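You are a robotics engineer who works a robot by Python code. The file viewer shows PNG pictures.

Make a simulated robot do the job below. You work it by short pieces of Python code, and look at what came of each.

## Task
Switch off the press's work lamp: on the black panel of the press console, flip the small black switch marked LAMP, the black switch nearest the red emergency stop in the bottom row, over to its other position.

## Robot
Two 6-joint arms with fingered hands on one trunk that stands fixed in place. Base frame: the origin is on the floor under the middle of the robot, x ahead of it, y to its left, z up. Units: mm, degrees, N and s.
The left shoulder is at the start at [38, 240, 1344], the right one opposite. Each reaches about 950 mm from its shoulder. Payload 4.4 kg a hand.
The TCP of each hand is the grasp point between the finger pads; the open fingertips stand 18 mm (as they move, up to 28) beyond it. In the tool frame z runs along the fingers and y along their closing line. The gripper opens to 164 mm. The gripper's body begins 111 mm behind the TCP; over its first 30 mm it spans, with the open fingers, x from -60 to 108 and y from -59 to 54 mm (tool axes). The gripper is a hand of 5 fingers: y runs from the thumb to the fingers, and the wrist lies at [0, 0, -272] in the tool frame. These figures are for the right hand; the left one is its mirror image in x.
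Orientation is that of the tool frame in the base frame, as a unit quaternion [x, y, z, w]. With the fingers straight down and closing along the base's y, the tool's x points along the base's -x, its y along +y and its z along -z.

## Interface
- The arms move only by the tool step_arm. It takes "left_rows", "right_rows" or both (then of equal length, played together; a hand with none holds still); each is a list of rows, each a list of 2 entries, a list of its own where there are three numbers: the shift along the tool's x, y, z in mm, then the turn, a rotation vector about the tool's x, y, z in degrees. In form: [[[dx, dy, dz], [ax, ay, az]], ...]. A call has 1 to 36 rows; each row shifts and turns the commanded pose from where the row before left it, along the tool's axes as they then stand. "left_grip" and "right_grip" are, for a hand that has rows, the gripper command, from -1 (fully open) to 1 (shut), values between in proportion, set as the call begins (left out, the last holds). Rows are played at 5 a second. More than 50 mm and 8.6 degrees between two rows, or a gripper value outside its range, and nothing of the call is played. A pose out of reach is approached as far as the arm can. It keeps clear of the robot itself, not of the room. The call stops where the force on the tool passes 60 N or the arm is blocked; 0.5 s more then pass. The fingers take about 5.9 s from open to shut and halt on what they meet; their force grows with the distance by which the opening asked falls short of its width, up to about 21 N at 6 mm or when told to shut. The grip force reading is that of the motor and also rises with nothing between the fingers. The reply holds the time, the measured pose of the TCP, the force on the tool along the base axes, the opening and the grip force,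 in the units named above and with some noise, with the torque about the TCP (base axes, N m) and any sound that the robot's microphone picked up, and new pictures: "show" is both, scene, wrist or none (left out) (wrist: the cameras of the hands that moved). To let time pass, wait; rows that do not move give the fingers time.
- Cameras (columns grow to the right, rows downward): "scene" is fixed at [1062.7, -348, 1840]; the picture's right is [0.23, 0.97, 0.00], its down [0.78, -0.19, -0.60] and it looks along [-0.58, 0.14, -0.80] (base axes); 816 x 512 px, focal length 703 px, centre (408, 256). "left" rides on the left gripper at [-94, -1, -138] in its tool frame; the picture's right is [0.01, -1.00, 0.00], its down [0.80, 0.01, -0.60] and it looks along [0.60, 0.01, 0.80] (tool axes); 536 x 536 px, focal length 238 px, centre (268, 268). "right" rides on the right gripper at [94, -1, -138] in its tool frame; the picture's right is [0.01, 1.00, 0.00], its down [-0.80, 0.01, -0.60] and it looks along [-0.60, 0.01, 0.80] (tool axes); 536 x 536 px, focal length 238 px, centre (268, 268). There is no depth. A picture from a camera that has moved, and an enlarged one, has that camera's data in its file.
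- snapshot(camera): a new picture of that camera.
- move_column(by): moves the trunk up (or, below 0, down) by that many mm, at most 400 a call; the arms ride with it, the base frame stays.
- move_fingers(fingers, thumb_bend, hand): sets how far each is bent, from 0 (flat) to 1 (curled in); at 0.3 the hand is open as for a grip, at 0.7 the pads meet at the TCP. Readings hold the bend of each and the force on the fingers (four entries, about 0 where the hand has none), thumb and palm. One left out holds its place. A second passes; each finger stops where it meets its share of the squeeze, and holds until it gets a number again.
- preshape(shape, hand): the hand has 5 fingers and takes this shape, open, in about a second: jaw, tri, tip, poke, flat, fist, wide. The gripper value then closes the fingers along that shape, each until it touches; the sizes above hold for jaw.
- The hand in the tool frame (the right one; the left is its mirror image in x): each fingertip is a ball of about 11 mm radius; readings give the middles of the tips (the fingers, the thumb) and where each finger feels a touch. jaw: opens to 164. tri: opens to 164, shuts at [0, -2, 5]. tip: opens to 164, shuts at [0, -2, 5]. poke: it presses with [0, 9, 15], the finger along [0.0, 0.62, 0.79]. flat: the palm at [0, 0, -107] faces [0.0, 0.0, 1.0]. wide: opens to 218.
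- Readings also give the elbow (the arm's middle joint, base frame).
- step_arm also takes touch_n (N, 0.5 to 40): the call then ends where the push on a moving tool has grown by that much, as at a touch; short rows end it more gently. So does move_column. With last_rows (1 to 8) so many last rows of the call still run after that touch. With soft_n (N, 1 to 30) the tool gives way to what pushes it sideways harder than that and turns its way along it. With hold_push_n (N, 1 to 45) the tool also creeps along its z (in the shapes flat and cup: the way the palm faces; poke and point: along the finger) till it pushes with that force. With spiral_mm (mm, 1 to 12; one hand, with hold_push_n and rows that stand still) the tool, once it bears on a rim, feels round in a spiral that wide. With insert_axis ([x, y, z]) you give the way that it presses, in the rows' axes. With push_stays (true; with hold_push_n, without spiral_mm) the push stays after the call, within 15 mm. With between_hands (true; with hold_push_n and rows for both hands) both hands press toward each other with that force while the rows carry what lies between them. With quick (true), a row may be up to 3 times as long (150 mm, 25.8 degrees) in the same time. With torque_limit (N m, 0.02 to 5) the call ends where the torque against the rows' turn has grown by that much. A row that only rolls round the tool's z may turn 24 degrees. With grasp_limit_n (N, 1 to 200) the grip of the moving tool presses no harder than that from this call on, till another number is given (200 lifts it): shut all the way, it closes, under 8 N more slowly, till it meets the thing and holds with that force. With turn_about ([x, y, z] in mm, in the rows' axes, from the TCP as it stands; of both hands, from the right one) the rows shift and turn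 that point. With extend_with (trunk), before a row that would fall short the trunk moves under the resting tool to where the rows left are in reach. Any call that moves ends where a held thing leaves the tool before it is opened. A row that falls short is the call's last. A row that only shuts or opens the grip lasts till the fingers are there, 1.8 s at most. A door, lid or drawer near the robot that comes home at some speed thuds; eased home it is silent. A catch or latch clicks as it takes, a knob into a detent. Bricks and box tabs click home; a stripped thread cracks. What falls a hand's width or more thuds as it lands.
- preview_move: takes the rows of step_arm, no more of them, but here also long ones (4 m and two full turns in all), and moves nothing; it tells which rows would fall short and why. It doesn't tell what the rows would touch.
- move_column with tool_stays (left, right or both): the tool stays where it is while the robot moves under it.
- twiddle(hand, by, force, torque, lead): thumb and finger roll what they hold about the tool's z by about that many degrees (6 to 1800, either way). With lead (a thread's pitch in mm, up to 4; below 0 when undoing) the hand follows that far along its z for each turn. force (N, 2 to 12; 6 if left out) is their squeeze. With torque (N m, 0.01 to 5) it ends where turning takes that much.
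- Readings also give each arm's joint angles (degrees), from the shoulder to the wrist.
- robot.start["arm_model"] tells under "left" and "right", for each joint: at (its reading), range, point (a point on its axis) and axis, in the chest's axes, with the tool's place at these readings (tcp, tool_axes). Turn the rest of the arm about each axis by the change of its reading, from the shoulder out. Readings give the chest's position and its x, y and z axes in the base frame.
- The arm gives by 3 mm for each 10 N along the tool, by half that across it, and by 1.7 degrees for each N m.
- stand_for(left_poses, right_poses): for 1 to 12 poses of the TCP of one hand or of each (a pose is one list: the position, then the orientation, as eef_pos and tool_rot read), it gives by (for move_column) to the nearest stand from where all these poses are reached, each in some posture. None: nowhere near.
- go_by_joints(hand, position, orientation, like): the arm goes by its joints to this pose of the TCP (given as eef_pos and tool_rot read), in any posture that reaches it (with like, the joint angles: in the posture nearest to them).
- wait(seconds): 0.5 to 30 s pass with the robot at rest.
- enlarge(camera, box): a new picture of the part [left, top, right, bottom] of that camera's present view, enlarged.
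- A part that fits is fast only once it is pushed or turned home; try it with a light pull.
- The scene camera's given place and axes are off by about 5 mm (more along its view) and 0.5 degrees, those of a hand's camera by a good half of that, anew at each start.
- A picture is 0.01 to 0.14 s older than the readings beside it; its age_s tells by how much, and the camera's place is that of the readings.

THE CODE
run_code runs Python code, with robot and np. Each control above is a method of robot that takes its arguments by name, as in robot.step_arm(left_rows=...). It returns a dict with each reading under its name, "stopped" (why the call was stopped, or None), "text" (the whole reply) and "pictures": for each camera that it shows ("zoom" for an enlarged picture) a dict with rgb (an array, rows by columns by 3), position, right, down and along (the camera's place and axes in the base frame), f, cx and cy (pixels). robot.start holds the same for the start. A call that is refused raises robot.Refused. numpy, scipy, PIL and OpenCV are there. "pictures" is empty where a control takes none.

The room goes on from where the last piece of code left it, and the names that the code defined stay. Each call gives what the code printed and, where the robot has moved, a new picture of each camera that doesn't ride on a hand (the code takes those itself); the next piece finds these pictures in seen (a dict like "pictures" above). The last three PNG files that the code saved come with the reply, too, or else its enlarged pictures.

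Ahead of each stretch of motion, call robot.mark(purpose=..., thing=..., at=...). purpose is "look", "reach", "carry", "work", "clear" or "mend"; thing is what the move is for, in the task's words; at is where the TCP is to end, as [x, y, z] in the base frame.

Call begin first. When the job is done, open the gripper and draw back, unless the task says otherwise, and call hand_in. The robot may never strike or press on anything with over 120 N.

Request:
begin()

```text
The code runs in /workdir/runs/start0.
time_s: 0.0
left_eef_pos: [654.1, 240.8, 930.3]
left_tool_rot: [0.0, 1.0, -0.001, -0.001]
left_ft_force: [0.5, 0.0, 0.3]
left_ft_torque: [0.03, 0.04, -0.01]
left_gripper_width: 164.0
left_grasp_force: 0.1
left_shape: jaw
left_bend: [0.3, 0.3]
left_finger forces: [0.0, 0.0, 0.1, 0.0, 0.1, 0.1]
left_fingertips: [[-41.9, 93.2, 5.7], [-13.9, 93.3, 6.0], [14.0, 93.0, 5.6], [42.9, 93.2, 5.8], [0.1, -96.8, 3.9]]
left_joint angles: [50.3, 13.5, 0.0, 58.0, 15.5, -106.3, 97.6]
left_elbow: [326.8, 278.2, 1142.2]
right_eef_pos: [370.9, -561.0, 1294.6]
right_tool_rot: [0.0, 1.0, -0.001, -0.003]
right_ft_force: [0.3, 0.4, 0.7]
right_ft_torque: [0.0, -0.02, -0.02]
right_gripper_width: 163.7
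right_grasp_force: 0.1
right_shape: jaw
right_bend: [0.3, 0.3]
right_finger forces: [0.0, 0.1, 0.0, 0.0, 0.0, 0.0]
right_fingertips: [[43.5, 92.7, 7.4], [14.2, 93.2, 6.8], [-13.2, 93.4, 6.6], [-43.1, 92.8, 7.1], [0.1, -95.3, 4.5]]
right_joint angles: [18.5, 110.3, 0.0, 92.4, -68.4, 106.3, 97.9]
right_elbow: [50.1, -569.8, 1468.4]
trunk travel left (down, up): [-588.0, 154.0]
chest position: [9.1, -3.0, 1336.0]
chest axes: [[0.9999, 0.0, -0.0114], [0.0, 1.0, 0.0024], [0.0114, -0.0024, 0.9999]]
at 0 s; pictures: scene
```

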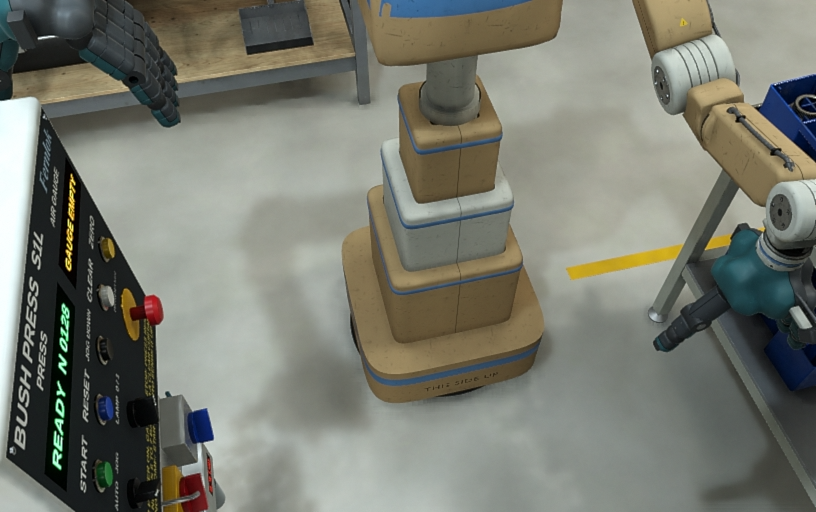

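```python
from PIL import Image
import json
print(robot.start.keys())
print(robot.start["arm_model"])
def save(p,name):
    Image.fromarray(p['rgb']).save(name)
z=robot.enlarge(camera="scene",box=[60,280,260,512])
save(z['pictures']['zoom'],'z1.png')
r=robot.snapshot(camera="right"); save(r['pictures']['right'],'r0.png')
l=robot.snapshot(camera="left"); save(l['pictures']['left'],'l0.png')
for p in (z['pictures']['zoom'],r['pictures']['right'],l['pictures']['left']):
    print({k:v for k,v in p.items() if k!='rgb'},p['rgb'].shape)
```

```text
dict_keys(['stopped', 'text', 'time_s', 'left_eef_pos', 'left_tool_rot', 'left_ft_force', 'left_ft_torque', 'left_gripper_width', 'left_grasp_force', 'left_shape', 'left_bend', 'left_finger forces', 'left_fingertips', 'left_joint angles', 'left_elbow', 'right_eef_pos', 'right_tool_rot', 'right_ft_force', 'right_ft_torque', 'right_gripper_width', 'right_grasp_force', 'right_shape', 'right_bend', 'right_finger forces', 'right_fingertips', 'right_joint angles', 'right_elbow', 'trunk travel left (down, up)', 'chest position', 'chest axes', 'pictures', 'arm_model'])
{'left': {'at': [50.32, 13.52, 0.0, 58.0, 15.52, -106.31, 97.58], 'range': [[-66.0, 170.0], [-23.0, 147.0], [0.0, 0.0], [2.0, 144.0], [-164.0, 164.0], [-115.0, 115.0], [-172.0, 172.0]], 'point': [[12.0, 173.6, 0.7], [28.4, 243.3, 8.0], [110.2, 256.7, -58.2], [320.8, 280.8, -189.6], [429.5, 274.7, -187.0], [639.7, 247.0, -121.1], [640.6, 246.8, -176.1]], 'axis': [[0.0017, -0.956, -0.2932], [0.6341, -0.2257, 0.7396], [0.0, 0.0, 0.0], [-0.0478, -0.9661, -0.2538], [-0.9467, 0.1248, -0.2969], [-0.1313, -0.9913, 0.0018], [-0.0163, 0.004, 0.9999]], 'slides': [False, False, False, False, False, False, False], 'tcp': [644.1, 245.9, -393.1], 'tool_axes': [[-0.9999, -0.0007, -0.0163],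 [-0.0006, 1.0, -0.004], [0.0163, -0.004, -0.9999]]}, 'right': {'at': [18.53, 110.26, 0.0, 92.43, -68.4, 106.31, 97.93], 'range': [[-66.0, 170.0], [-23.0, 147.0], [0.0, 0.0], [2.0, 144.0], [-164.0, 164.0], [-115.0, 115.0], [-172.0, 172.0]], 'point': [[12.0, -167.2, 1.5], [18.8, -238.8, 2.8], [16.8, -338.4, 39.5], [41.2, -567.7, 134.6], [140.7, -582.4, 176.3], [350.7, -552.6, 241.6], [351.5, -552.9, 186.6]], 'axis': [[-0.0018, -0.9546, 0.2978], [-0.9463, -0.0946, -0.309], [0.0, 0.0, 0.0], [-0.3226, 0.3331, 0.886], [0.9463, 0.1343, 0.2941], [-0.1383, 0.9904, -0.0071], [0.0147, -0.0051, -0.9999]], 'slides': [False, False, False, False, False, False, False], 'tcp': [354.7, -554.0, -30.3], 'tool_axes': [[-0.9999, -0.0004, -0.0147], [-0.0003, 1.0, -0.0052], [0.0147, -0.0051, -0.9999]]}}
{'position': array([1062.7, -348. , 1840. ]), 'right': array([0.2339, 0.9723, 0.    ]), 'down': array([ 0.7803, -0.1877, -0.5965]), 'along': array([-0.58  ,  0.1395, -0.8026]), 'f': 1552.2, 'cx': 900.4, 'cy': -53.0, 'age_s': 0.105} (512, 816, 3)
{'position': array([ 278.7, -560.8, 1433.6]), 'right': array([-1.240e-02,  9.999e-01,  1.000e-04]), 'down': array([0.8017, 0.0099, 0.5976]), 'along': array([ 0.5976,  0.0075, -0.8018]), 'f': 238.5, 'cx': 268.0, 'cy': 268.0, 'age_s': 0.093} (536, 536, 3)
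{'position': array([ 748.7,  240.6, 1070.4]), 'right': array([-1.000e-02, -9.999e-01, -5.000e-04]), 'down': array([-0.8   ,  0.0078,  0.6   ]), 'along': array([-0.6   ,  0.0064, -0.8   ]), 'f': 238.5, 'cx': 268.0, 'cy': 268.0, 'age_s': 0.085} (536, 536, 3)
at 0 s; pictures: z1.png, r0.png, l0.png
```

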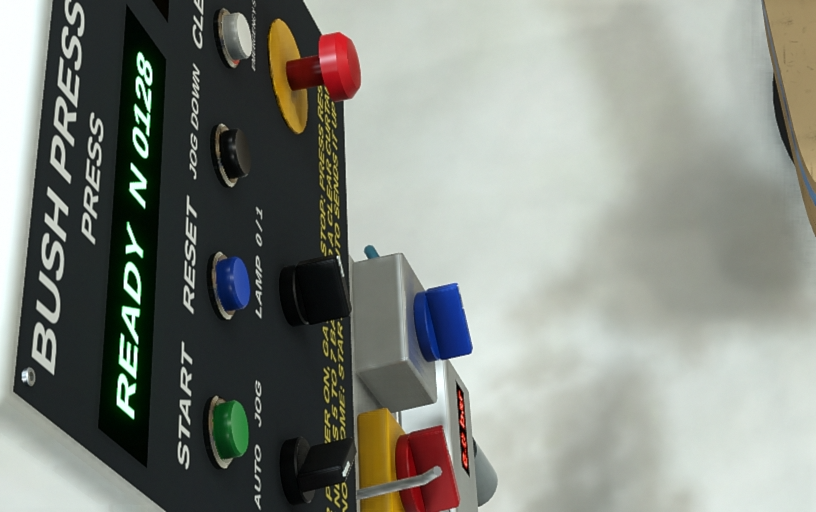

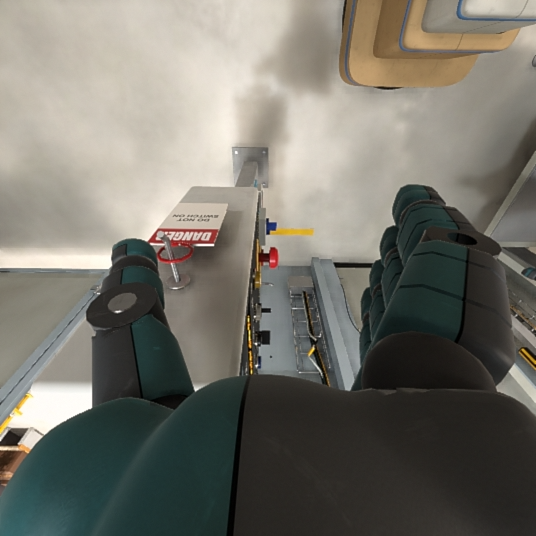

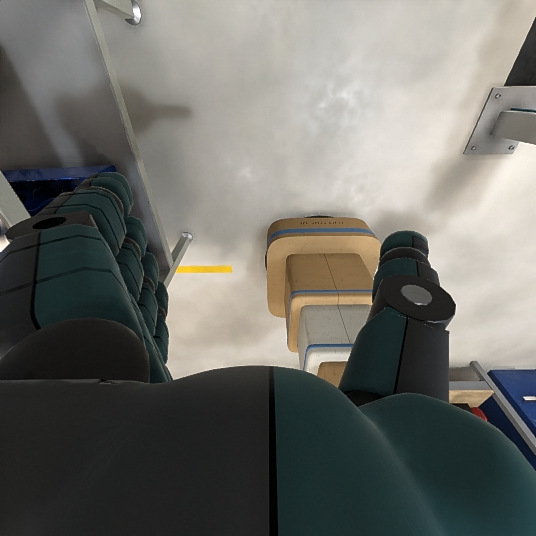

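```python
z1=robot.enlarge(camera="scene",box=[105,385,190,439])['pictures']['zoom']; save(z1,'z1.png')
z2=robot.enlarge(camera="right",box=[220,290,310,380])['pictures']['zoom']; save(z2,'z2.png')
z3=robot.enlarge(camera="right",box=[170,180,370,380])['pictures']['zoom']; save(z3,'z3.png')
for p in (z1,z2,z3):
    print({k:v for k,v in p.items() if k!='rgb'},p['rgb'].shape)
```

```text
{'position': array([1062.7, -348. , 1840. ]), 'right': array([0.2339, 0.9723, 0.    ]), 'down': array([ 0.7803, -0.1877, -0.5965]), 'along': array([-0.58  ,  0.1395, -0.8026]), 'f': 6668.8, 'cx': 2877.9, 'cy': -1223.1, 'age_s': 0.105} (512, 816, 3)
{'position': array([ 278.7, -560.8, 1433.6]), 'right': array([-1.240e-02,  9.999e-01,  1.000e-04]), 'down': array([0.8017, 0.0099, 0.5976]), 'along': array([ 0.5976,  0.0075, -0.8018]), 'f': 1420.2, 'cx': 285.9, 'cy': -131.0, 'age_s': 0.093} (536, 536, 3)
{'position': array([ 278.7, -560.8, 1433.6]), 'right': array([-1.240e-02,  9.999e-01,  1.000e-04]), 'down': array([0.8017, 0.0099, 0.5976]), 'along': array([ 0.5976,  0.0075, -0.8018]), 'f': 639.1, 'cx': 262.6, 'cy': 235.8, 'age_s': 0.093} (536, 536, 3)
at 0 s; pictures: z1.png, z2.png, z3.png
```

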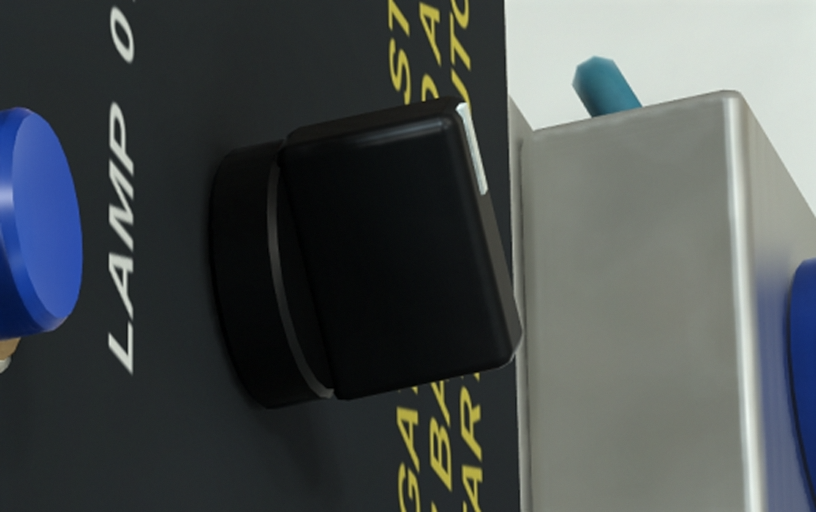

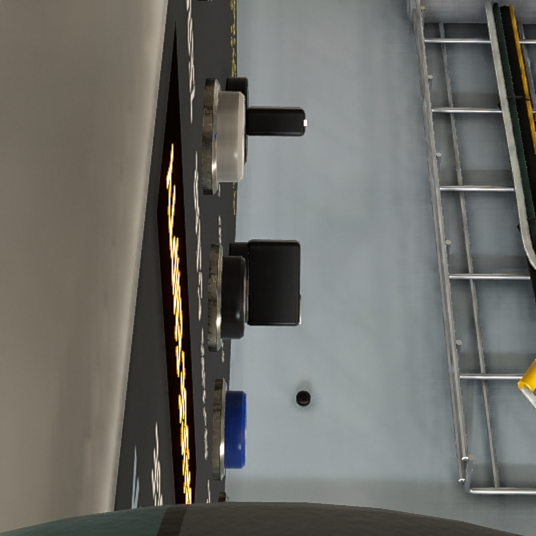

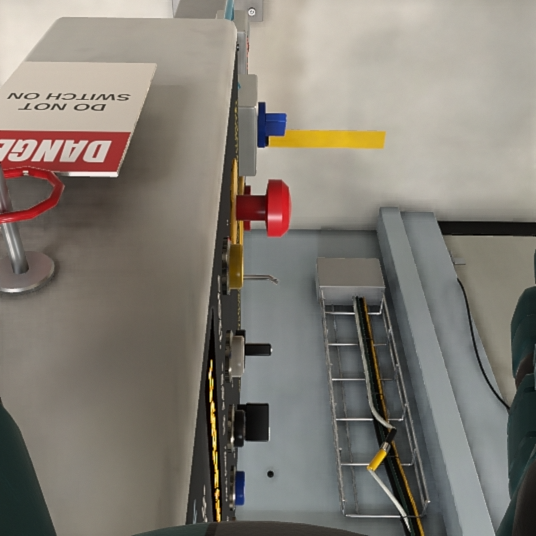

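```python
def ray(p,u,v):
    d=p['along']+p['right']*(u-p['cx'])/p['f']+p['down']*(v-p['cy'])/p['f']
    return np.array(p['position'],float),d/np.linalg.norm(d)
def tri(*rs):
    A=np.zeros((3,3));b=np.zeros(3)
    for o,d in rs:
        M=np.eye(3)-np.outer(d,d);A+=M;b+=M@o
    x=np.linalg.solve(A,b)
    return x.round(1),[round(float(np.linalg.norm(np.cross(x-o,d))),1) for o,d in rs]
def proj(p,X):
    d=np.array(X,float)-p['position']
    return np.array([p['cx']+p['f']*(d@p['right'])/(d@p['along']),p['cy']+p['f']*(d@p['down'])/(d@p['along'])])
def onplane(r,ax,val):
    o,d=r; return (o+d*(val-o[ax])/d[ax]).round(1)
z0=z['pictures']['zoom']
print('lamp mark top',tri(ray(z1,462,103),ray(z2,305,122)))
print('auto mark top',tri(ray(z0,343,475),ray(z2,300,324)))
print('estop',tri(ray(z0,347,66),ray(z3,288,207)))
print('white',tri(ray(z0,239,37),ray(z2,244,136)))
print('black',tri(ray(z0,238,153),ray(z2,245,296)))
print('blue',tri(ray(z0,238,282),ray(z2,246,429)))
for y in (-555,-560,-565):
    a=onplane(ray(z1,462,103),1,y);b=onplane(ray(z1,518,345),1,y)
    print(y,a,b,(a+b)/2,np.linalg.norm(a-b),np.degrees(np.arctan2(-(a-b)[0],(a-b)[2])))
z4=robot.enlarge(camera="scene",box=[105,458,190,512])['pictures']['zoom']; save(z4,'z1.png')
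z5=robot.enlarge(camera="scene",box=[0,60,400,512])['pictures']['zoom']; save(z5,'z2.png')
```

```text
lamp mark top (array([ 646.8, -550.8, 1088.3]), [1.3, 1.3])
auto mark top (array([ 764.2, -550.9, 1087.3]), [1.8, 1.8])
estop (array([ 520.2, -543.8, 1078.2]), [3.2, 3.2])
white (array([ 559.6, -571.3, 1176.1]), [3.1, 3.1])
black (array([ 628.3, -571.3, 1175.4]), [3.0, 3.0])
blue (array([ 697.6, -570.9, 1175. ]), [2.6, 2.6])
-555 [ 640.9 -555.  1077.4] [ 663.8 -555.  1055.2] [ 652.35 -555.   1066.3 ] 31.894356867634137 45.88922007722562
-560 [ 630.7 -560.  1059. ] [ 654.1 -560.  1036.3] [ 642.4  -560.   1047.65] 32.60138033887524 45.86993413562896
-565 [ 620.5 -565.  1040.6] [ 644.5 -565.  1017.3] [ 632.5  -565.   1028.95] 33.44981315343926 45.84786718878253
at 0 s; pictures: z1.png, z2.png
```

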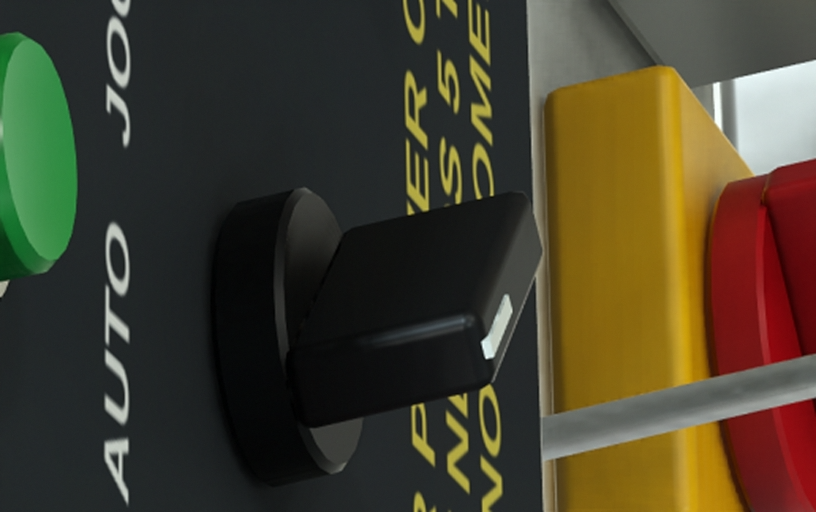

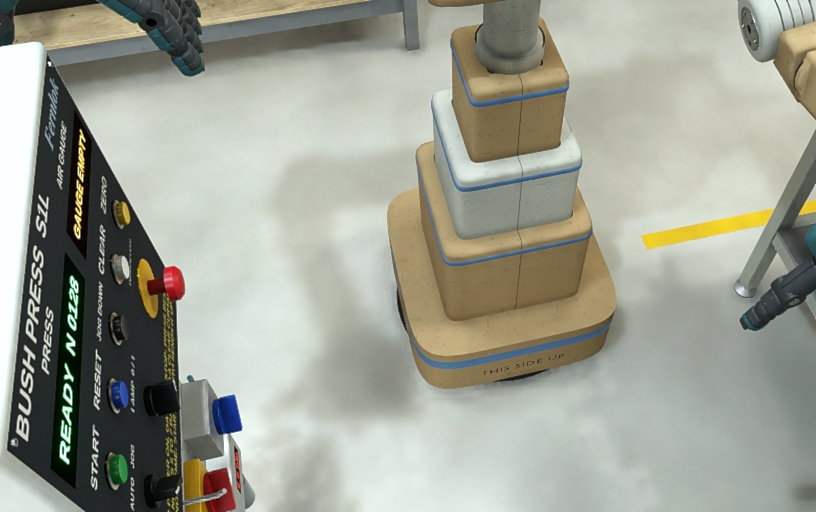

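```python
from scipy.spatial.transform import Rotation as R, Slerp
sc=robot.start['pictures']['scene']; r0=r['pictures']['right']
for nm,uv in dict(topnear=(41,102),topfar=(6,456),botnear=(152,318),bot2=(161,500)).items():
    print(nm,onplane(ray(sc,*uv),1,-581))
for nm,uv in dict(pegbase=(178,282),botfront=(258,187),botback=(190,187)).items():
    print(nm,onplane(ray(r0,*uv),0,450))
def Rg(a):  # a: angle of tool y in the x-z plane, from +x toward +z
    a=np.radians(a);y=np.array([np.cos(a),0,np.sin(a)]);zz=np.array([0,-1.,0]);return R.from_matrix(np.c_[np.cross(y,zz),y,zz])
C=np.array([658,-553,1077.])
for nm,angs in dict(A=(45,0,-45),B=(225,180,135)).items():
    poses=[list(C)+list(Rg(a).as_quat()) for a in angs]+[list(C+[0,90,0])+list(Rg(a).as_quat()) for a in (angs[0],angs[2])]
    try: print(nm,robot.stand_for(right_poses=poses)['text'])
    except Exception as e: print(nm,e)
def rel(p0,R0,p1,R1):
    return [[float(v) for v in R0.inv().apply(np.array(p1)-p0)],[float(v) for v in (R0.inv()*R1).as_rotvec(degrees=True)]]
p0=np.array(robot.start['right_eef_pos']);R0=R.from_quat(robot.start['right_tool_rot'])
for nm,angs in dict(A=(45,0,-45),B=(225,180,135)).items():
    wp=[(p0,R0),(C+[0,90,0],Rg(angs[0])),(C,Rg(angs[0])),(C,Rg(angs[2]))]
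    rows=[rel(*wp[i],*wp[i+1]) for i in range(3)]
    print(nm,robot.preview_move(right_rows=rows))
```

```text
topnear [ 440.2 -581.  1360.7]
topfar [ 818.7 -581.  1357.6]
botnear [ 461.  -581.   977.1]
bot2 [ 721.1 -581.   959.2]
pegbase [ 450.  -658.2 1231.3]
botfront [ 450.  -580.7  905.4]
botback [ 450.  -728.7  911. ]
A by: -400.0
B by: -400.0
A {'stopped': None, 'text': "right hand would fall short: row 1, 2, 3 (row 1: the arm can't take that pose from this posture; short by 370.0 mm and 149.0 degrees; another posture of the arm reaches the last pose; with extend_with the robot looks for a place from which the rows are in reach)\nright fingertips at the last pose, as now bent (base frame): [[690.0, -558.0, 984.0], [710.0, -558.0, 1004.0], [730.0, -558.0, 1024.0], [750.0, -558.0, 1045.0], [585.0, -555.0, 1147.0]]", 'right hand would fall short': "row 1, 2, 3 (row 1: the arm can't take that pose from this posture; short by 370.0 mm and 149.0 degrees; another posture of the arm reaches the last pose; with extend_with the robot looks for a place from which the rows are in reach)", 'right fingertips at the last pose, as now bent (base frame)': [[690.0, -558.0, 984.0], [710.0, -558.0, 1004.0], [730.0, -558.0, 1024.0], [750.0, -558.0, 1045.0], [585.0, -555.0, 1147.0]], 'pictures': {}}
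B {'stopped': None, 'text': 'right hand would fall short: row 1, 2, 3 (row 1: joint 2 at its end (1 is at the shoulder); short by 316.0 mm and 83.0 degrees; another posture of the arm reaches the last pose; with extend_with the robot looks for a place from which the rows are in reach)\nright fingertips at the last pose, as now bent (base frame): [[618.0, -558.0, 1176.0], [597.0, -558.0, 1155.0], [578.0, -558.0, 1135.0], [557.0, -558.0, 1114.0], [722.0, -555.0, 1012.0]]', 'right hand would fall short': 'row 1, 2, 3 (row 1: joint 2 at its end (1 is at the shoulder); short by 316.0 mm and 83.0 degrees; another posture of the arm reaches the last pose; with extend_with the robot looks for a place from which the rows are in reach)', 'right fingertips at the last pose, as now bent (base frame)': [[618.0, -558.0, 1176.0], [597.0, -558.0, 1155.0], [578.0, -558.0, 1135.0], [557.0, -558.0, 1114.0], [722.0, -555.0, 1012.0]], 'pictures': {}}
at 0 s; pictures: scene
```

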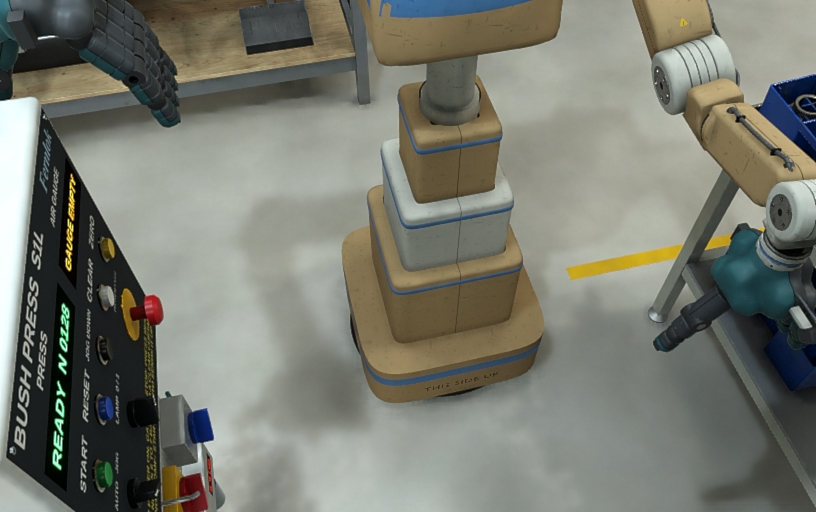

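```python
from scipy.optimize import least_squares
AM=robot.start['arm_model']['right']
at=np.array(AM['at']);rng=np.array(AM['range']);PT=np.array(AM['point']);AX=np.array(AM['axis'])
TCP0=np.array(AM['tcp']);TA=np.array(AM['tool_axes']).T
chest0=np.array(robot.start['chest position']);CA0=np.array(robot.start['chest axes']).T
idx=[0,1,3,4,5,6]
def rotm(ax,deg):
    a=np.radians(deg);k=ax/np.linalg.norm(ax);K=np.array([[0,-k[2],k[1]],[k[2],0,-k[0]],[-k[1],k[0],0]])
    return np.eye(3)+np.sin(a)*K+(1-np.cos(a))*K@K
def fk(q,chest=chest0,CA=CA0):
    Rm=np.eye(3);t=np.zeros(3);pts=[]
    for i in idx:
        pts.append(Rm@PT[i]+t)
        Ri=rotm(AX[i],q[i]-at[i]);ti=PT[i]-Ri@PT[i]
        t=Rm@ti+t;Rm=Rm@Ri
    return chest+CA@(Rm@TCP0+t),CA@Rm@TA,[chest+CA@p for p in pts]
print(fk(at)[0],fk(robot.start['right_joint angles'])[0],np.round(fk(at)[2]))
def full(x):
    q=np.zeros(7);q[idx]=x;return q
def ik(p,Rt,q0,chest=chest0,CA=CA0):
    Rt=Rt.as_matrix()
    def f(x):
        a,b,_=fk(full(x),chest,CA)
        return np.r_[a-p,R.from_matrix(b@Rt.T).as_rotvec(degrees=True)*5]
    s=least_squares(f,np.clip(np.array(q0)[idx],rng[idx,0]+.01,rng[idx,1]-.01),bounds=(rng[idx,0],rng[idx,1]),max_nfev=60)
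    return full(s.x),np.linalg.norm(s.fun)
rs=np.random.RandomState(0)
def allik(p,Rt,chest=chest0,CA=CA0,n=14):
    out=[];best=(1e9,None)
    for k in range(n):
        q,e=ik(p,Rt,rs.uniform(rng[:,0],rng[:,1]),chest,CA)
        if e<best[0]:best=(e,q)
        if e<1 and not any(np.abs(q-o).max()<3 for o in out): out.append(q)
    return out,best
for dz in (0,-150,-300):
    for a in (0,180):
        o,b=allik(C,Rg(a),chest0+[0,0,dz])
        print(dz,a,round(b[0],1),b[1].round())
        for q in o: print('   ',q.round(),fk(q,chest0+[0,0,dz])[2][2].round())
```

```text
[ 363.41911 -556.92728 1300.32985] [ 363.36052497 -557.18623462 1300.44644287] [[  21. -170. 1337.]
 [  28. -242. 1338.]
 [  52. -571. 1469.]
 [ 152. -586. 1509.]
 [ 363. -556. 1572.]
 [ 363. -556. 1517.]]
0 0 0.0 [ 54.  14.   0.  26. -75. -90.  10.]
    [ 54.  14.   0.  26. -75. -90.  10.] [ 342. -273. 1165.]
    [  54.   14.    0.   26.  105.   90. -170.] [ 342. -273. 1165.]
0 180 0.0 [  54.   14.    0.   26.  -75.  -90. -170.]
    [ 54.  14.   0.  26. 105.  90.  10.] [ 342. -273. 1165.]
    [  54.   14.    0.   26.  -75.  -90. -170.] [ 342. -273. 1165.]
-150 0 0.0 [ 53.  18.   0.  55. 107.  95. 164.]
    [ 53.  18.   0.  55. -73. -95. -16.] [ 337. -299. 1013.]
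    [ 53.  18.   0.  55. 107.  95. 164.] [ 337. -299. 1013.]
-150 180 0.0 [ 53.  18.   0.  55. -73. -95. 164.]
    [ 53.  18.   0.  55. -73. -95. 164.] [ 337. -299. 1013.]
    [ 53.  18.   0.  55. 107.  95. -16.] [ 337. -299. 1013.]
-300 0 0.0 [ 63.  22.   0.  60. -71. -97. -32.]
    [ 63.  22.   0.  60. -71. -97. -32.] [ 367. -309.  929.]
    [ 63.  22.   0.  60. 109.  97. 148.] [ 367. -309.  929.]
-300 180 0.0 [ 63.  22.   0.  60. -71. -97. 148.]
    [ 63.  22.   0.  60. -71. -97. 148.] [ 367. -309.  929.]
    [ 63.  22.   0.  60. 109.  97. -32.] [ 367. -309.  929.]
at 0 s; pictures: none, as the robot has not moved
```

```python
for a in (225,180,135,45,0,-45):
    for dy in (0,50,90):
        pp=C+[0,dy,0]
        print(a,dy,robot.stand_for(right_poses=[list(pp)+list(Rg(a).as_quat())])['text'],ik(pp,Rg(a),[54,14,0,26,105,90,10] if a>90 else [54,14,0,26,-75,-90,10])[0].round())
qs=np.array(robot.start['right_joint angles'])
qB,_=ik(C+[0,80,0],Rg(225),[54,14,0,26,105,90,10])
qA,_=ik(C+[0,80,0],Rg(45),[54,14,0,26,-75,-90,10])
for qe in (qB,qA):
    print(qe.round())
    for s in np.linspace(0,1,11):
        a,b,pts=fk(qs+(qe-qs)*s)
        print(round(s,1),a.round(),b[:,2].round(2),b[:,1].round(2),'elbow',pts[2].round(),'wrist',pts[4].round())
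```

```text
225 0 by: -400.0 [ 54.  14.   0.  26. 105.  90.  55.]
225 50 by: -400.0 [ 55.  10.   0.  28. 104.  94.  55.]
225 90 by: -400.0 [ 56.   6.   0.  26. 102.  97.  55.]
180 0 by: -400.0 [ 54.  14.   0.  26. 105.  90.  10.]
180 50 by: -400.0 [ 55.  10.   0.  27. 104.  94.  10.]
180 90 by: -400.0 [ 56.   6.   0.  26. 102.  97.  10.]
135 0 by: -400.0 [ 54.  14.   0.  26. 105.  90. -35.]
135 50 by: -400.0 [ 55.  10.   0.  27. 104.  94. -35.]
135 90 by: -400.0 [ 56.   6.   0.  26. 102.  97. -35.]
45 0 by: -400.0 [ 54.  14.   0.  26. -75. -90.  55.]
45 50 by: -400.0 [ 55.  10.   0.  28. -76. -94.  55.]
45 90 by: -400.0 [ 56.   6.   0.  26. -78. -97.  55.]
0 0 by: -400.0 [ 54.  14.   0.  26. -75. -90.  10.]
0 50 by: -400.0 [ 55.  10.   0.  28. -76. -94.  10.]
0 90 by: -400.0 [ 56.   6.   0.  26. -78. -97.  10.]
-45 0 by: -400.0 [ 54.  14.   0.  26. -75. -90. -35.]
-45 50 by: -400.0 [ 55.  10.   0.  28. -76. -94. -35.]
-45 90 by: -400.0 [ 56.   6.   0.  26. -78. -97. -35.]
[ 56.   7.   0.  26. 103.  96.  55.]
0.0 [ 363. -557. 1300.] [ 0. -0. -1.] [-0.  1. -0.] elbow [  52. -571. 1469.] wrist [ 362. -556. 1572.]
0.1 [ 390. -475. 1299.] [ 0.05  0.47 -0.88] [-0.15  0.87  0.46] elbow [  75. -586. 1414.] wrist [ 377. -603. 1539.]
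0.2 [ 409. -411. 1342.] [ 0.03  0.83 -0.55] [-0.33  0.53  0.78] elbow [ 105. -588. 1360.] wrist [ 401. -638. 1492.]
0.3 [ 420. -386. 1407.] [-0.05  0.99 -0.1 ] [-0.48  0.07  0.87] elbow [ 140. -578. 1309.] wrist [ 433. -656. 1434.]
0.4 [ 428. -405. 1469.] [-0.16  0.92  0.36] [-0.57 -0.39  0.73] elbow [ 179. -556. 1264.] wrist [ 472. -655. 1371.]
0.5 [ 442. -460. 1503.] [-0.28  0.63  0.73] [-0.58 -0.71  0.39] elbow [ 218. -522. 1226.] wrist [ 517. -630. 1305.]
0.6 [ 469. -529. 1492.] [-0.34  0.2   0.92] [-0.55 -0.84 -0.02] elbow [ 256. -477. 1196.] wrist [ 562. -583. 1242.]
0.7 [ 514. -585. 1431.] [-0.33 -0.27  0.9 ] [-0.51 -0.76 -0.41] elbow [ 289. -424. 1175.] wrist [ 605. -513. 1185.]
0.8 [ 570. -603. 1330.] [-0.25 -0.66  0.71] [-0.51 -0.53 -0.68] elbow [ 316. -364. 1163.] wrist [ 638. -423. 1138.]
0.9 [ 624. -566. 1205.] [-0.12 -0.92  0.38] [-0.58 -0.24 -0.78] elbow [ 335. -298. 1159.] wrist [ 657. -317. 1102.]
1.0 [ 658. -473. 1077.] [-0. -1. -0.] [-0.71 -0.   -0.71] elbow [ 343. -231. 1163.] wrist [ 658. -201. 1077.]
[ 56.   7.   0.  26. -77. -96.  55.]
0.0 [ 363. -557. 1300.] [ 0. -0. -1.] [-0.  1. -0.] elbow [  52. -571. 1469.] wrist [ 362. -556. 1572.]
0.1 [ 491. -546. 1298.] [ 0.42  0.21 -0.88] [-0.06  0.98  0.21] elbow [  75. -586. 1414.] wrist [ 377. -603. 1539.]
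0.2 [ 602. -553. 1330.] [ 0.74  0.31 -0.6 ] [-0.11  0.93  0.35] elbow [ 105. -588. 1360.] wrist [ 401. -638. 1492.]
0.3 [ 686. -584. 1368.] [ 0.93  0.27 -0.24] [-0.13  0.88  0.46] elbow [ 140. -578. 1309.] wrist [ 433. -656. 1434.]
0.4 [ 743. -633. 1388.] [0.99 0.08 0.07] [-0.1   0.83  0.55] elbow [ 179. -556. 1264.] wrist [ 472. -654. 1371.]
0.5 [ 774. -682. 1374.] [ 0.95 -0.19  0.26] [-0.02  0.76  0.65] elbow [ 218. -522. 1226.] wrist [ 517. -630. 1305.]
0.6 [ 786. -713. 1326.] [ 0.82 -0.48  0.31] [0.1  0.65 0.75] elbow [ 256. -477. 1196.] wrist [ 562. -583. 1242.]
0.7 [ 780. -709. 1254.] [ 0.64 -0.72  0.25] [0.25 0.51 0.82] elbow [ 289. -424. 1175.] wrist [ 605. -513. 1185.]
0.8 [ 757. -664. 1177.] [ 0.44 -0.89  0.14] [0.41 0.34 0.85] elbow [ 316. -364. 1163.] wrist [ 638. -423. 1138.]
0.9 [ 716. -582. 1114.] [ 0.22 -0.98  0.04] [0.57 0.16 0.8 ] elbow [ 335. -298. 1159.] wrist [ 657. -317. 1102.]
1.0 [ 658. -473. 1077.] [ 0. -1.  0.] [ 0.71 -0.    0.71] elbow [ 343. -231. 1163.] wrist [ 658. -201. 1077.]
at 0 s; pictures: scene
```

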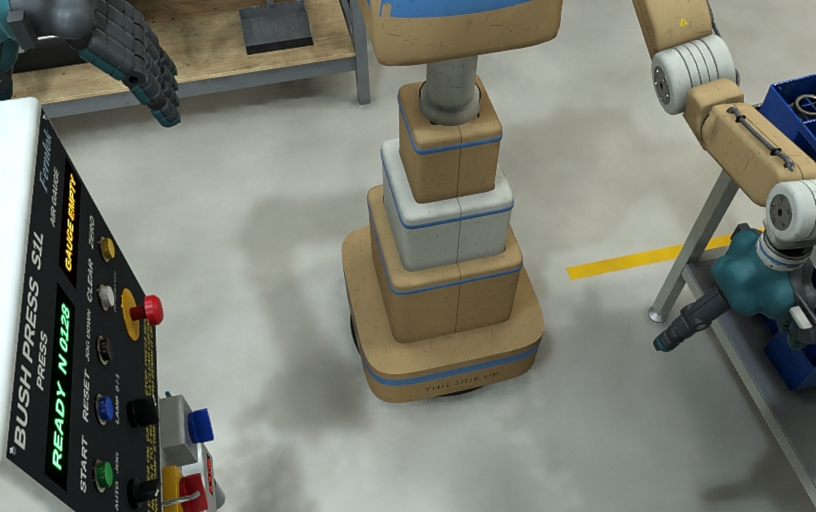

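```python
from scipy.optimize import minimize
from math import comb
print('peg',onplane(ray(r0,178,282),0,440),onplane(ray(r0,165,237),1,-652))
boxes=[(np.array([435,-740,880.]),np.array([835,-572,1372.])),(np.array([385,-690,1050.]),np.array([440,-605,1258.])),(np.array([495,-580,800.]),np.array([790,-535,1100.]))]
hp=np.array([[x,y,zz] for x in(-60,60) for y in(-60,75) for zz in(-173,-80)]+[[0,-90,15],[55,70,20],[-55,70,20],[120,0,-138]])
def dist(P):
    return np.min([np.linalg.norm(np.maximum(np.maximum(lo-P,P-hi),0),axis=1) for lo,hi in boxes],axis=0)
PRE=C+[0,85,0]
qB,_=ik(PRE,Rg(225),[54,14,0,26,105,90,10])
def bez(ctrl,S):
    n=len(ctrl)-1
    return np.array([[comb(n,k)*s**k*(1-s)**(n-k) for k in range(n+1)] for s in S])@ctrl
S=np.linspace(0,1,21)
def ctrl_of(x): return np.array([qs,full(x[:6]),full(x[6:12]),full(x[12:]),qB])
def res(x):
    Q=bez(ctrl_of(x),S);F=[fk(q) for q in Q];out=[]
    P=np.array([f[0] for f in F]);W=np.array([f[2][4] for f in F]);Rm=np.array([f[1] for f in F])
    out+=list(np.diff(P,axis=0).ravel())+list(0.5*np.diff(W,axis=0).ravel())+list(200*np.diff(Rm,axis=0).ravel())+list(2*np.diff(Q,axis=0).ravel())
    for s,f,q in zip(S,F,Q):
        need=min(90,15+500*s,45+400*(1-s))
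        out+=list(2*np.maximum(0,need-dist(f[0]+hp@f[1].T)))
        arm=np.array([f[2][2],(f[2][2]+f[2][4])/2,f[2][4]])
        out+=list(2*np.maximum(0,170-dist(arm)))
        out.append(20*max(0,q[5]-107));out.append(20*max(0,24-q[3]));out.append(20*max(0,5-q[1]))
    return np.array(out)
x0=np.r_[[40,70,90,-50,100,95],[55,30,75,-10,100,90],[56,8,45,50,100,70]].astype(float)
sol=least_squares(res,x0,max_nfev=40)
ctrl=ctrl_of(sol.x)
for s,q in zip(S,bez(ctrl,S)):
    a,b,pts=fk(q)
    print(round(s,2),q.round(),a.round(),b[:,2].round(2),'elb',pts[2].round(),'wr',pts[4].round(),round(dist(a+hp@b.T).min()))
```

```text
peg [ 440.  -652.5 1243.1] [ 385.6 -652.  1245.1]
0.0 [ 18. 110.   0.  92. -68. 106.  98.] [ 363. -557. 1300.] [ 0. -0. -1.] elb [  52. -571. 1469.] wr [ 362. -556. 1572.] 15
0.05 [ 16. 118.   0.  98. -57.  92. 105.] [ 394. -489. 1319.] [ 0.14  0.08 -0.99] elb [  39. -552. 1510.] wr [ 355. -511. 1587.] 32
0.1 [ 12. 121.   0. 104. -47.  77. 110.] [ 421. -415. 1308.] [ 0.24  0.23 -0.94] elb [  38. -543. 1525.] wr [ 357. -479. 1564.] 75
0.15 [  9. 120.   0. 110. -39.  63. 111.] [ 440. -345. 1287.] [ 0.3   0.42 -0.86] elb [  44. -546. 1519.] wr [ 360. -459. 1520.] 104
0.2 [  5. 116.   0. 116. -33.  49. 110.] [ 453. -288. 1270.] [ 0.35  0.6  -0.72] elb [  50. -559. 1495.] wr [ 358. -450. 1467.] 120
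0.25 [  1. 109.   0. 120. -27.  38. 107.] [ 463. -248. 1263.] [ 0.41  0.73 -0.55] elb [  53. -576. 1454.] wr [ 351. -446. 1413.] 142
0.3 [ -2. 100.   0. 123. -23.  29. 103.] [ 474. -227. 1265.] [ 0.49  0.8  -0.35] elb [  50. -590. 1400.] wr [ 341. -444. 1361.] 156
0.35 [ -4.  90.   0. 125. -18.  22.  97.] [ 488. -224. 1271.] [ 0.57  0.8  -0.16] elb [  43. -596. 1336.] wr [ 332. -443. 1315.] 163
0.4 [ -5.  79.   0. 124. -14.  17.  90.] [ 503. -235. 1277.] [0.65 0.76 0.02] elb [  35. -590. 1268.] wr [ 327. -442. 1272.] 166
0.45 [ -5.  68.   0. 122. -10.  16.  83.] [ 521. -253. 1280.] [0.7  0.69 0.18] elb [  30. -570. 1200.] wr [ 329. -440. 1231.] 146
0.5 [ -4.  56.   0. 119.  -5.  17.  75.] [ 539. -273. 1280.] [0.73 0.59 0.33] elb [  32. -536. 1138.] wr [ 340. -435. 1190.] 128
0.55 [ -1.  45.   0. 113.   0.  21.  68.] [ 559. -292. 1279.] [0.73 0.49 0.47] elb [  45. -493. 1087.] wr [ 359. -424. 1150.] 117
0.6 [  3.  35.   0. 106.   7.  27.  61.] [ 580. -308. 1279.] [0.7  0.36 0.61] elb [  69. -444. 1049.] wr [ 388. -405. 1112.] 114
0.65 [ 8. 26.  0. 97. 14. 35. 55.] [ 601. -323. 1277.] [0.65 0.19 0.74] elb [ 102. -394. 1026.] wr [ 425. -376. 1077.] 108
0.7 [14. 18.  0. 87. 22. 45. 49.] [ 622. -339. 1272.] [ 0.57 -0.01  0.82] elb [ 140. -346. 1018.] wr [ 466. -336. 1049.] 105
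0.75 [21. 12.  0. 77. 31. 55. 46.] [ 643. -355. 1258.] [ 0.49 -0.24  0.84] elb [ 181. -303. 1024.] wr [ 509. -290. 1031.] 125
0.8 [28.  7.  0. 65. 42. 66. 43.] [ 661. -373. 1234.] [ 0.42 -0.48  0.77] elb [ 222. -268. 1041.] wr [ 548. -243. 1024.] 113
0.85 [36.  4.  0. 54. 55. 77. 43.] [ 674. -391. 1200.] [ 0.34 -0.69  0.64] elb [ 259. -242. 1067.] wr [ 582. -204. 1026.] 84
0.9 [43.  3.  0. 43. 69. 86. 44.] [ 678. -412. 1160.] [ 0.25 -0.85  0.46] elb [ 292. -227. 1098.] wr [ 611. -180. 1036.] 61
0.95 [50.  4.  0. 34. 85. 93. 49.] [ 672. -438. 1119.] [ 0.13 -0.96  0.24] elb [ 321. -221. 1131.] wr [ 636. -177. 1053.] 54
1.0 [ 56.   7.   0.  26. 103.  97.  55.] [ 658. -468. 1077.] [-0. -1. -0.] elb [ 344. -228. 1164.] wr [ 658. -196. 1077.] 47
at 0 s; pictures: none, as the robot has not moved
```

```python
def plan(qe,x0,j6min=None):
    def cof(x): return np.array([qs,full(x[:6]),full(x[6:12]),full(x[12:]),qe])
    def res(x):
        Q=bez(cof(x),S);F=[fk(q) for q in Q];out=[]
        P=np.array([f[0] for f in F]);W=np.array([f[2][4] for f in F]);Rm=np.array([f[1] for f in F])
        out+=list(np.diff(P,axis=0).ravel())+list(0.5*np.diff(W,axis=0).ravel())+list(200*np.diff(Rm,axis=0).ravel())+list(3*np.diff(Q,axis=0).ravel())
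        for s,f,q in zip(S,F,Q):
            need=min(85,15+330*s,45+400*(1-s))
            out+=list(3*np.maximum(0,need-dist(f[0]+hp@f[1].T)))
            arm=np.array([f[2][2],(f[2][2]+f[2][4])/2,f[2][4]])
            out+=list(2*np.maximum(0,150-dist(arm)))
            out.append(20*max(0,abs(q[5])-107));out.append(20*max(0,24-q[3]));out.append(20*max(0,5-q[1]))
            out.append(20*max(0,j6min-q[5]) if j6min else 0)
            out.append(5*max(0,f[0][0]-365-max(0,f[0][1]+480)*0.6) if s<0.2 else 0)
        return np.array(out)
    sol=least_squares(res,x0,max_nfev=50);print('cost',sol.cost)
    return cof(sol.x)
def show(ctrl):
    for s,q in zip(S,bez(ctrl,S)):
        a,b,pts=fk(q)
        print(round(s,2),q.round(),a.round(),b[:,2].round(2),'elb',pts[2].round(),'wr',pts[4].round(),round(dist(a+hp@b.T).min()))
def torows(ctrl,Pend,Rend,lim_mm=40,lim_deg=8.2):
    SS=np.linspace(0,1,601);F=[fk(q) for q in bez(ctrl,SS)]
    off=p0-F[0][0];dr=(R0*R.from_matrix(F[0][1]).inv()).as_rotvec()
    P=np.array([f[0]+off*(1-s) for f,s in zip(F,SS)]);Rs=[R.from_rotvec(dr*(1-s))*R.from_matrix(f[1]) for f,s in zip(F,SS)]
    P[-1]=Pend;Rs[-1]=Rend
    L=np.r_[0,np.cumsum([max(np.linalg.norm(P[i+1]-P[i])/lim_mm,np.degrees((Rs[i].inv()*Rs[i+1]).magnitude())/lim_deg) for i in range(600)])]
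    n=int(np.ceil(L[-1]));print('rows',L[-1])
    sl=Slerp(L,R.concatenate(Rs));T=np.linspace(0,L[-1],n+1)
    wp=[(np.array([np.interp(t,L,P[:,k]) for k in range(3)]),sl(t)) for t in T]
    return [rel(*wp[i],*wp[i+1]) for i in range(n)],wp
cB=plan(qB,sol.x,j6min=20);show(cB)
rowsB,wpB=torows(cB,PRE,Rg(225))
print(robot.preview_move(right_rows=rowsB[:36])['text'])
qA,_=ik(PRE,Rg(45),[54,14,0,26,-75,-90,10])
cA=plan(qA,np.r_[[30,100,100,-60,70,95],[30,50,100,-60,0,80],[45,8,60,-70,-60,70]].astype(float));show(cA)
rowsA,wpA=torows(cA,PRE,Rg(45))
print(robot.preview_move(right_rows=rowsA[:36])['text'])
```

```text
cost 99992.92242164921
0.0 [ 18. 110.   0.  92. -68. 106.  98.] [ 363. -557. 1300.] [ 0. -0. -1.] elb [  52. -571. 1469.] wr [ 362. -556. 1572.] 15
0.05 [ 20. 110.   0. 100. -58. 100. 105.] [ 373. -471. 1295.] [ 0.04  0.16 -0.99] elb [  52. -571. 1468.] wr [ 361. -516. 1564.] 31
0.1 [ 19. 107.   0. 106. -50.  92. 109.] [ 376. -394. 1277.] [ 0.05  0.34 -0.94] elb [  58. -577. 1452.] wr [ 363. -488. 1532.] 84
0.15 [ 17. 102.   0. 111. -44.  83. 111.] [ 375. -324. 1258.] [ 0.03  0.53 -0.85] elb [  66. -584. 1423.] wr [ 366. -469. 1488.] 109
0.2 [ 13.  96.   0. 115. -40.  74. 111.] [ 375. -265. 1246.] [ 0.03  0.71 -0.7 ] elb [  72. -591. 1383.] wr [ 367. -458. 1437.] 145
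0.25 [ 10.  88.   0. 118. -36.  66. 110.] [ 380. -220. 1245.] [ 0.05  0.85 -0.52] elb [  75. -594. 1334.] wr [ 366. -452. 1385.] 174
0.3 [  7.  80.   0. 119. -33.  59. 107.] [ 392. -191. 1253.] [ 0.1   0.95 -0.3 ] elb [  73. -589. 1280.] wr [ 365. -449. 1335.] 194
0.35 [  4.  71.   0. 118. -30.  53. 102.] [ 412. -181. 1265.] [ 0.18  0.98 -0.07] elb [  68. -575. 1224.] wr [ 364. -448. 1285.] 206
0.4 [  3.  62.   0. 116. -26.  49.  97.] [ 438. -187. 1276.] [0.26 0.95 0.14] elb [  64. -553. 1170.] wr [ 366. -446. 1237.] 195
0.45 [  2.  52.   0. 112. -22.  47.  92.] [ 467. -204. 1283.] [0.34 0.87 0.34] elb [  63. -521. 1121.] wr [ 373. -442. 1190.] 171
0.5 [  3.  43.   0. 107. -16.  47.  86.] [ 497. -227. 1286.] [0.4  0.75 0.52] elb [  69. -483. 1081.] wr [ 387. -432. 1145.] 151
0.55 [  6.  35.   0. 101.  -9.  49.  79.] [ 526. -252. 1285.] [0.43 0.6  0.67] elb [  85. -441. 1050.] wr [ 407. -415. 1102.] 139
0.6 [ 9. 27.  0. 93. -1. 53. 73.] [ 553. -277. 1283.] [0.44 0.41 0.8 ] elb [ 109. -398. 1030.] wr [ 435. -389. 1065.] 123
0.65 [14. 20.  0. 84.  8. 58. 68.] [ 580. -302. 1278.] [0.41 0.19 0.89] elb [ 141. -355. 1021.] wr [ 468. -353. 1036.] 113
0.7 [20. 14.  0. 75. 19. 64. 63.] [ 607. -326. 1269.] [ 0.37 -0.06  0.93] elb [ 177. -316. 1024.] wr [ 505. -309. 1018.] 127
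0.75 [27.  9.  0. 65. 31. 71. 58.] [ 632. -349. 1253.] [ 0.33 -0.32  0.89] elb [ 215. -281. 1038.] wr [ 541. -263. 1012.] 132
0.8 [34.  5.  0. 55. 44. 79. 55.] [ 653. -370. 1229.] [ 0.29 -0.55  0.78] elb [ 251. -252. 1060.] wr [ 574. -220. 1016.] 120
0.85 [41.  3.  0. 46. 58. 86. 53.] [ 668. -390. 1197.] [ 0.24 -0.75  0.62] elb [ 283. -231. 1088.] wr [ 602. -187. 1029.] 84
0.9 [48.  3.  0. 38. 72. 92. 52.] [ 673. -411. 1161.] [ 0.17 -0.89  0.42] elb [ 309. -219. 1117.] wr [ 626. -169. 1046.] 68
0.95 [53.  4.  0. 31. 88. 96. 53.] [ 669. -436. 1121.] [ 0.09 -0.97  0.21] elb [ 330. -217. 1144.] wr [ 644. -171. 1064.] 60
1.0 [ 56.   7.   0.  26. 103.  97.  55.] [ 658. -468. 1077.] [-0. -1. -0.] elb [ 344. -228. 1164.] wr [ 658. -196. 1077.] 47
rows 34.91169596319818
every row is in reach
right fingertips at the last pose, as now bent (base frame): [[558.0, -473.0, 1043.0], [578.0, -473.0, 1023.0], [598.0, -473.0, 1003.0], [619.0, -473.0, 983.0], [721.0, -470.0, 1148.0]]
cost 77427.1209711376
0.0 [ 18. 110.   0.  92. -68. 106.  98.] [ 363. -557. 1300.] [ 0. -0. -1.] elb [  52. -571. 1469.] wr [ 362. -556. 1572.] 15
0.05 [ 22. 108.   0. 103. -66. 103. 106.] [ 369. -490. 1285.] [ 0.04  0.02 -1.  ] elb [  57. -575. 1457.] wr [ 359. -496. 1557.] 25
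0.1 [ 23. 103.   0. 111. -69.  99. 112.] [ 383. -444. 1255.] [ 0.1   0.05 -0.99] elb [  68. -582. 1431.] wr [ 357. -459. 1526.] 56
0.15 [ 22.  97.   0. 116. -74.  92. 115.] [ 409. -409. 1221.] [ 0.18  0.11 -0.98] elb [  82. -588. 1395.] wr [ 359. -439. 1486.] 77
0.2 [ 19.  89.   0. 119. -82.  85. 116.] [ 445. -377. 1188.] [ 0.3   0.2  -0.93] elb [  94. -591. 1348.] wr [ 364. -431. 1442.] 100
0.25 [ 17.  81.   0. 119. -90.  77. 116.] [ 488. -349. 1162.] [ 0.43  0.3  -0.85] elb [ 102. -586. 1294.] wr [ 372. -430. 1394.] 109
0.3 [ 14.  72.   0. 118. -99.  67. 114.] [ 532. -329. 1143.] [ 0.56  0.38 -0.74] elb [ 104. -574. 1238.] wr [ 381. -432. 1343.] 123
0.35 [  11.   62.    0.  116. -106.   57.  110.] [ 576. -318. 1128.] [ 0.68  0.43 -0.59] elb [ 102. -552. 1183.] wr [ 390. -435. 1289.] 121
0.4 [   9.   53.    0.  112. -113.   47.  106.] [ 615. -317. 1117.] [ 0.79  0.43 -0.43] elb [  99. -522. 1133.] wr [ 398. -434. 1233.] 109
0.45 [   8.   44.    0.  107. -118.   35.  101.] [ 648. -322. 1107.] [ 0.88  0.39 -0.26] elb [  97. -487. 1090.] wr [ 408. -428. 1178.] 110
0.5 [   8.   36.    0.  101. -121.   24.   95.] [ 676. -330. 1099.] [ 0.95  0.31 -0.1 ] elb [ 100. -447. 1057.] wr [ 419. -414. 1126.] 88
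0.55 [   9.   28.    0.   95. -121.   12.   89.] [ 700. -338. 1093.] [0.98 0.2  0.04] elb [ 109. -406. 1034.] wr [ 433. -391. 1082.] 84
0.6 [  12.   21.    0.   89. -120.    0.   83.] [ 721. -347. 1091.] [0.99 0.05 0.16] elb [ 126. -367. 1021.] wr [ 453. -361. 1047.] 97
0.65 [  16.   16.    0.   82. -117.  -12.   76.] [ 739. -356. 1090.] [ 0.96 -0.11  0.24] elb [ 150. -331. 1017.] wr [ 477. -326. 1023.] 103
0.7 [  20.   11.    0.   74. -112.  -24.   71.] [ 755. -367. 1088.] [ 0.92 -0.29  0.28] elb [ 178. -299. 1021.] wr [ 506. -288. 1012.] 95
0.75 [  26.    7.    0.   67. -105.  -36.   65.] [ 766. -378. 1083.] [ 0.84 -0.47  0.26] elb [ 210. -272. 1034.] wr [ 536. -250. 1013.] 88
0.8 [ 32.   5.   0.  59. -98. -48.  61.] [ 771. -390. 1074.] [ 0.75 -0.64  0.19] elb [ 243. -251. 1054.] wr [ 567. -217. 1023.] 84
0.85 [ 39.   4.   0.  51. -91. -60.  58.] [ 765. -403. 1065.] [ 0.62 -0.78  0.09] elb [ 274. -235. 1080.] wr [ 597. -192. 1040.] 80
0.9 [ 46.   4.   0.  43. -84. -72.  55.] [ 746. -420. 1060.] [ 0.45 -0.89  0.01] elb [ 302. -226. 1108.] wr [ 623. -178. 1058.] 76
0.95 [ 51.   5.   0.  35. -79. -84.  54.] [ 711. -442. 1063.] [ 0.25 -0.97 -0.03] elb [ 326. -223. 1138.] wr [ 644. -178. 1073.] 66
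1.0 [ 56.   7.   0.  26. -77. -97.  55.] [ 658. -468. 1077.] [ 0. -1.  0.] elb [ 344. -228. 1164.] wr [ 658. -196. 1077.] 47
rows 29.0060712543221
every row is in reach
right fingertips at the last pose, as now bent (base frame): [[750.0, -473.0, 1116.0], [729.0, -473.0, 1136.0], [709.0, -473.0, 1156.0], [689.0, -473.0, 1176.0], [587.0, -470.0, 1011.0]]
at 0 s; pictures: scene
```

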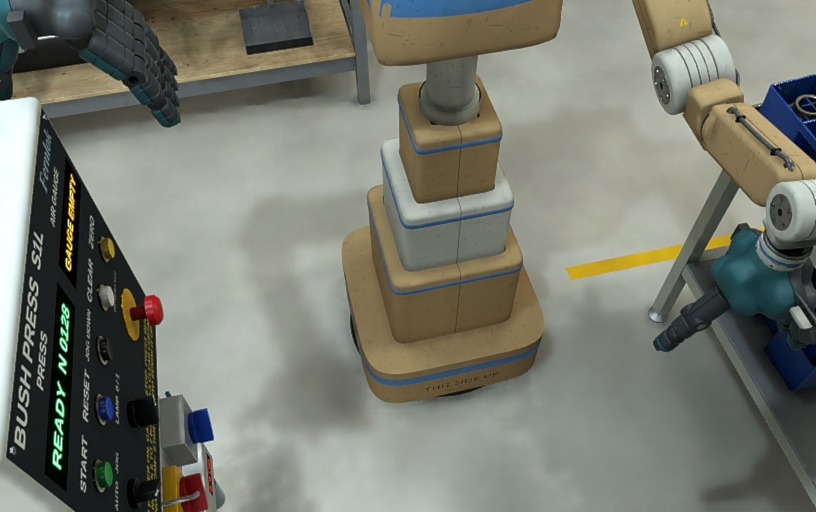

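```python
for p_,r_ in wpB[:4]: print(p_.round(),(p_+r_.apply([0,-96,3])).round())
robot.mark(purpose="reach",thing="LAMP switch",at=[658,-553,1077])
o=robot.step_arm(right_rows=rowsB,right_grip=0.5,show="wrist")
print(o['text'])
w1=o['pictures']['right'];save(w1,'w1.png')
uv=proj(w1,C);print(uv)
e1=robot.enlarge(camera="right",box=[int(uv[0]-50),int(uv[1]-50),int(uv[0]+50),int(uv[1]+50)])['pictures']['zoom'];save(e1,'e1.png')
```

```text
[ 371. -561. 1295.] [ 371. -657. 1292.]
[ 376. -521. 1295.] [ 378. -617. 1285.]
[ 380. -482. 1291.] [ 383. -576. 1274.]
[ 382. -443. 1283.] [ 387. -535. 1258.]
time_s: 7.6
left_eef_pos: [654.3, 242.7, 930.8]
left_tool_rot: [-0.001, 1.0, 0.0, -0.001]
left_ft_force: [0.5, 0.1, 0.3]
left_ft_torque: [0.01, -0.02, 0.01]
left_gripper_width: 164.0
left_grasp_force: 0.1
left_shape: jaw
left_bend: [0.3, 0.3]
left_finger forces: [0.0, 0.0, 0.0, 0.1, 0.1, 0.0]
left_fingertips: [[-41.9, 93.2, 5.7], [-13.9, 93.3, 6.0], [14.0, 93.0, 5.6], [42.9, 93.2, 5.8], [0.1, -96.8, 3.9]]
left_joint angles: [49.9, 13.4, 0.0, 59.2, 15.3, -107.0, 97.8]
left_elbow: [328.2, 278.0, 1142.5]
right_eef_pos: [658.8, -466.1, 1075.9]
right_tool_rot: [0.266, -0.653, 0.655, 0.272]
right_ft_force: [-0.1, -0.3, -0.5]
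right_ft_torque: [0.01, 0.01, 0.03]
right_gripper_width: 42.4
right_grasp_force: 0.0
right_shape: jaw
right_bend: [0.6, 0.6]
right_finger forces: [0.1, 0.1, 0.1, 0.0, 0.1, 0.0]
right_fingertips: [[43.3, 31.9, 6.0], [13.6, 31.5, 5.8], [-13.9, 32.7, 6.1], [-43.8, 32.5, 6.4], [-0.4, -34.5, 3.1]]
right_joint angles: [52.3, 6.3, 0.0, 34.2, 100.8, 98.1, 51.5]
right_elbow: [331.7, -230.6, 1143.4]
right joints allow a turn about the tool's z of: [120.0, -220.0]
trunk travel left (down, up): [-588.0, 154.0]
chest position: [12.5, -0.3, 1335.1]
chest axes: [[0.9999, 0.0001, -0.0139], [-0.0001, 1.0, 0.0003], [0.0139, -0.0003, 0.9999]]
[267.76097709 207.58501494]
at 8 s; pictures: scene, w1.png, e1.png
```

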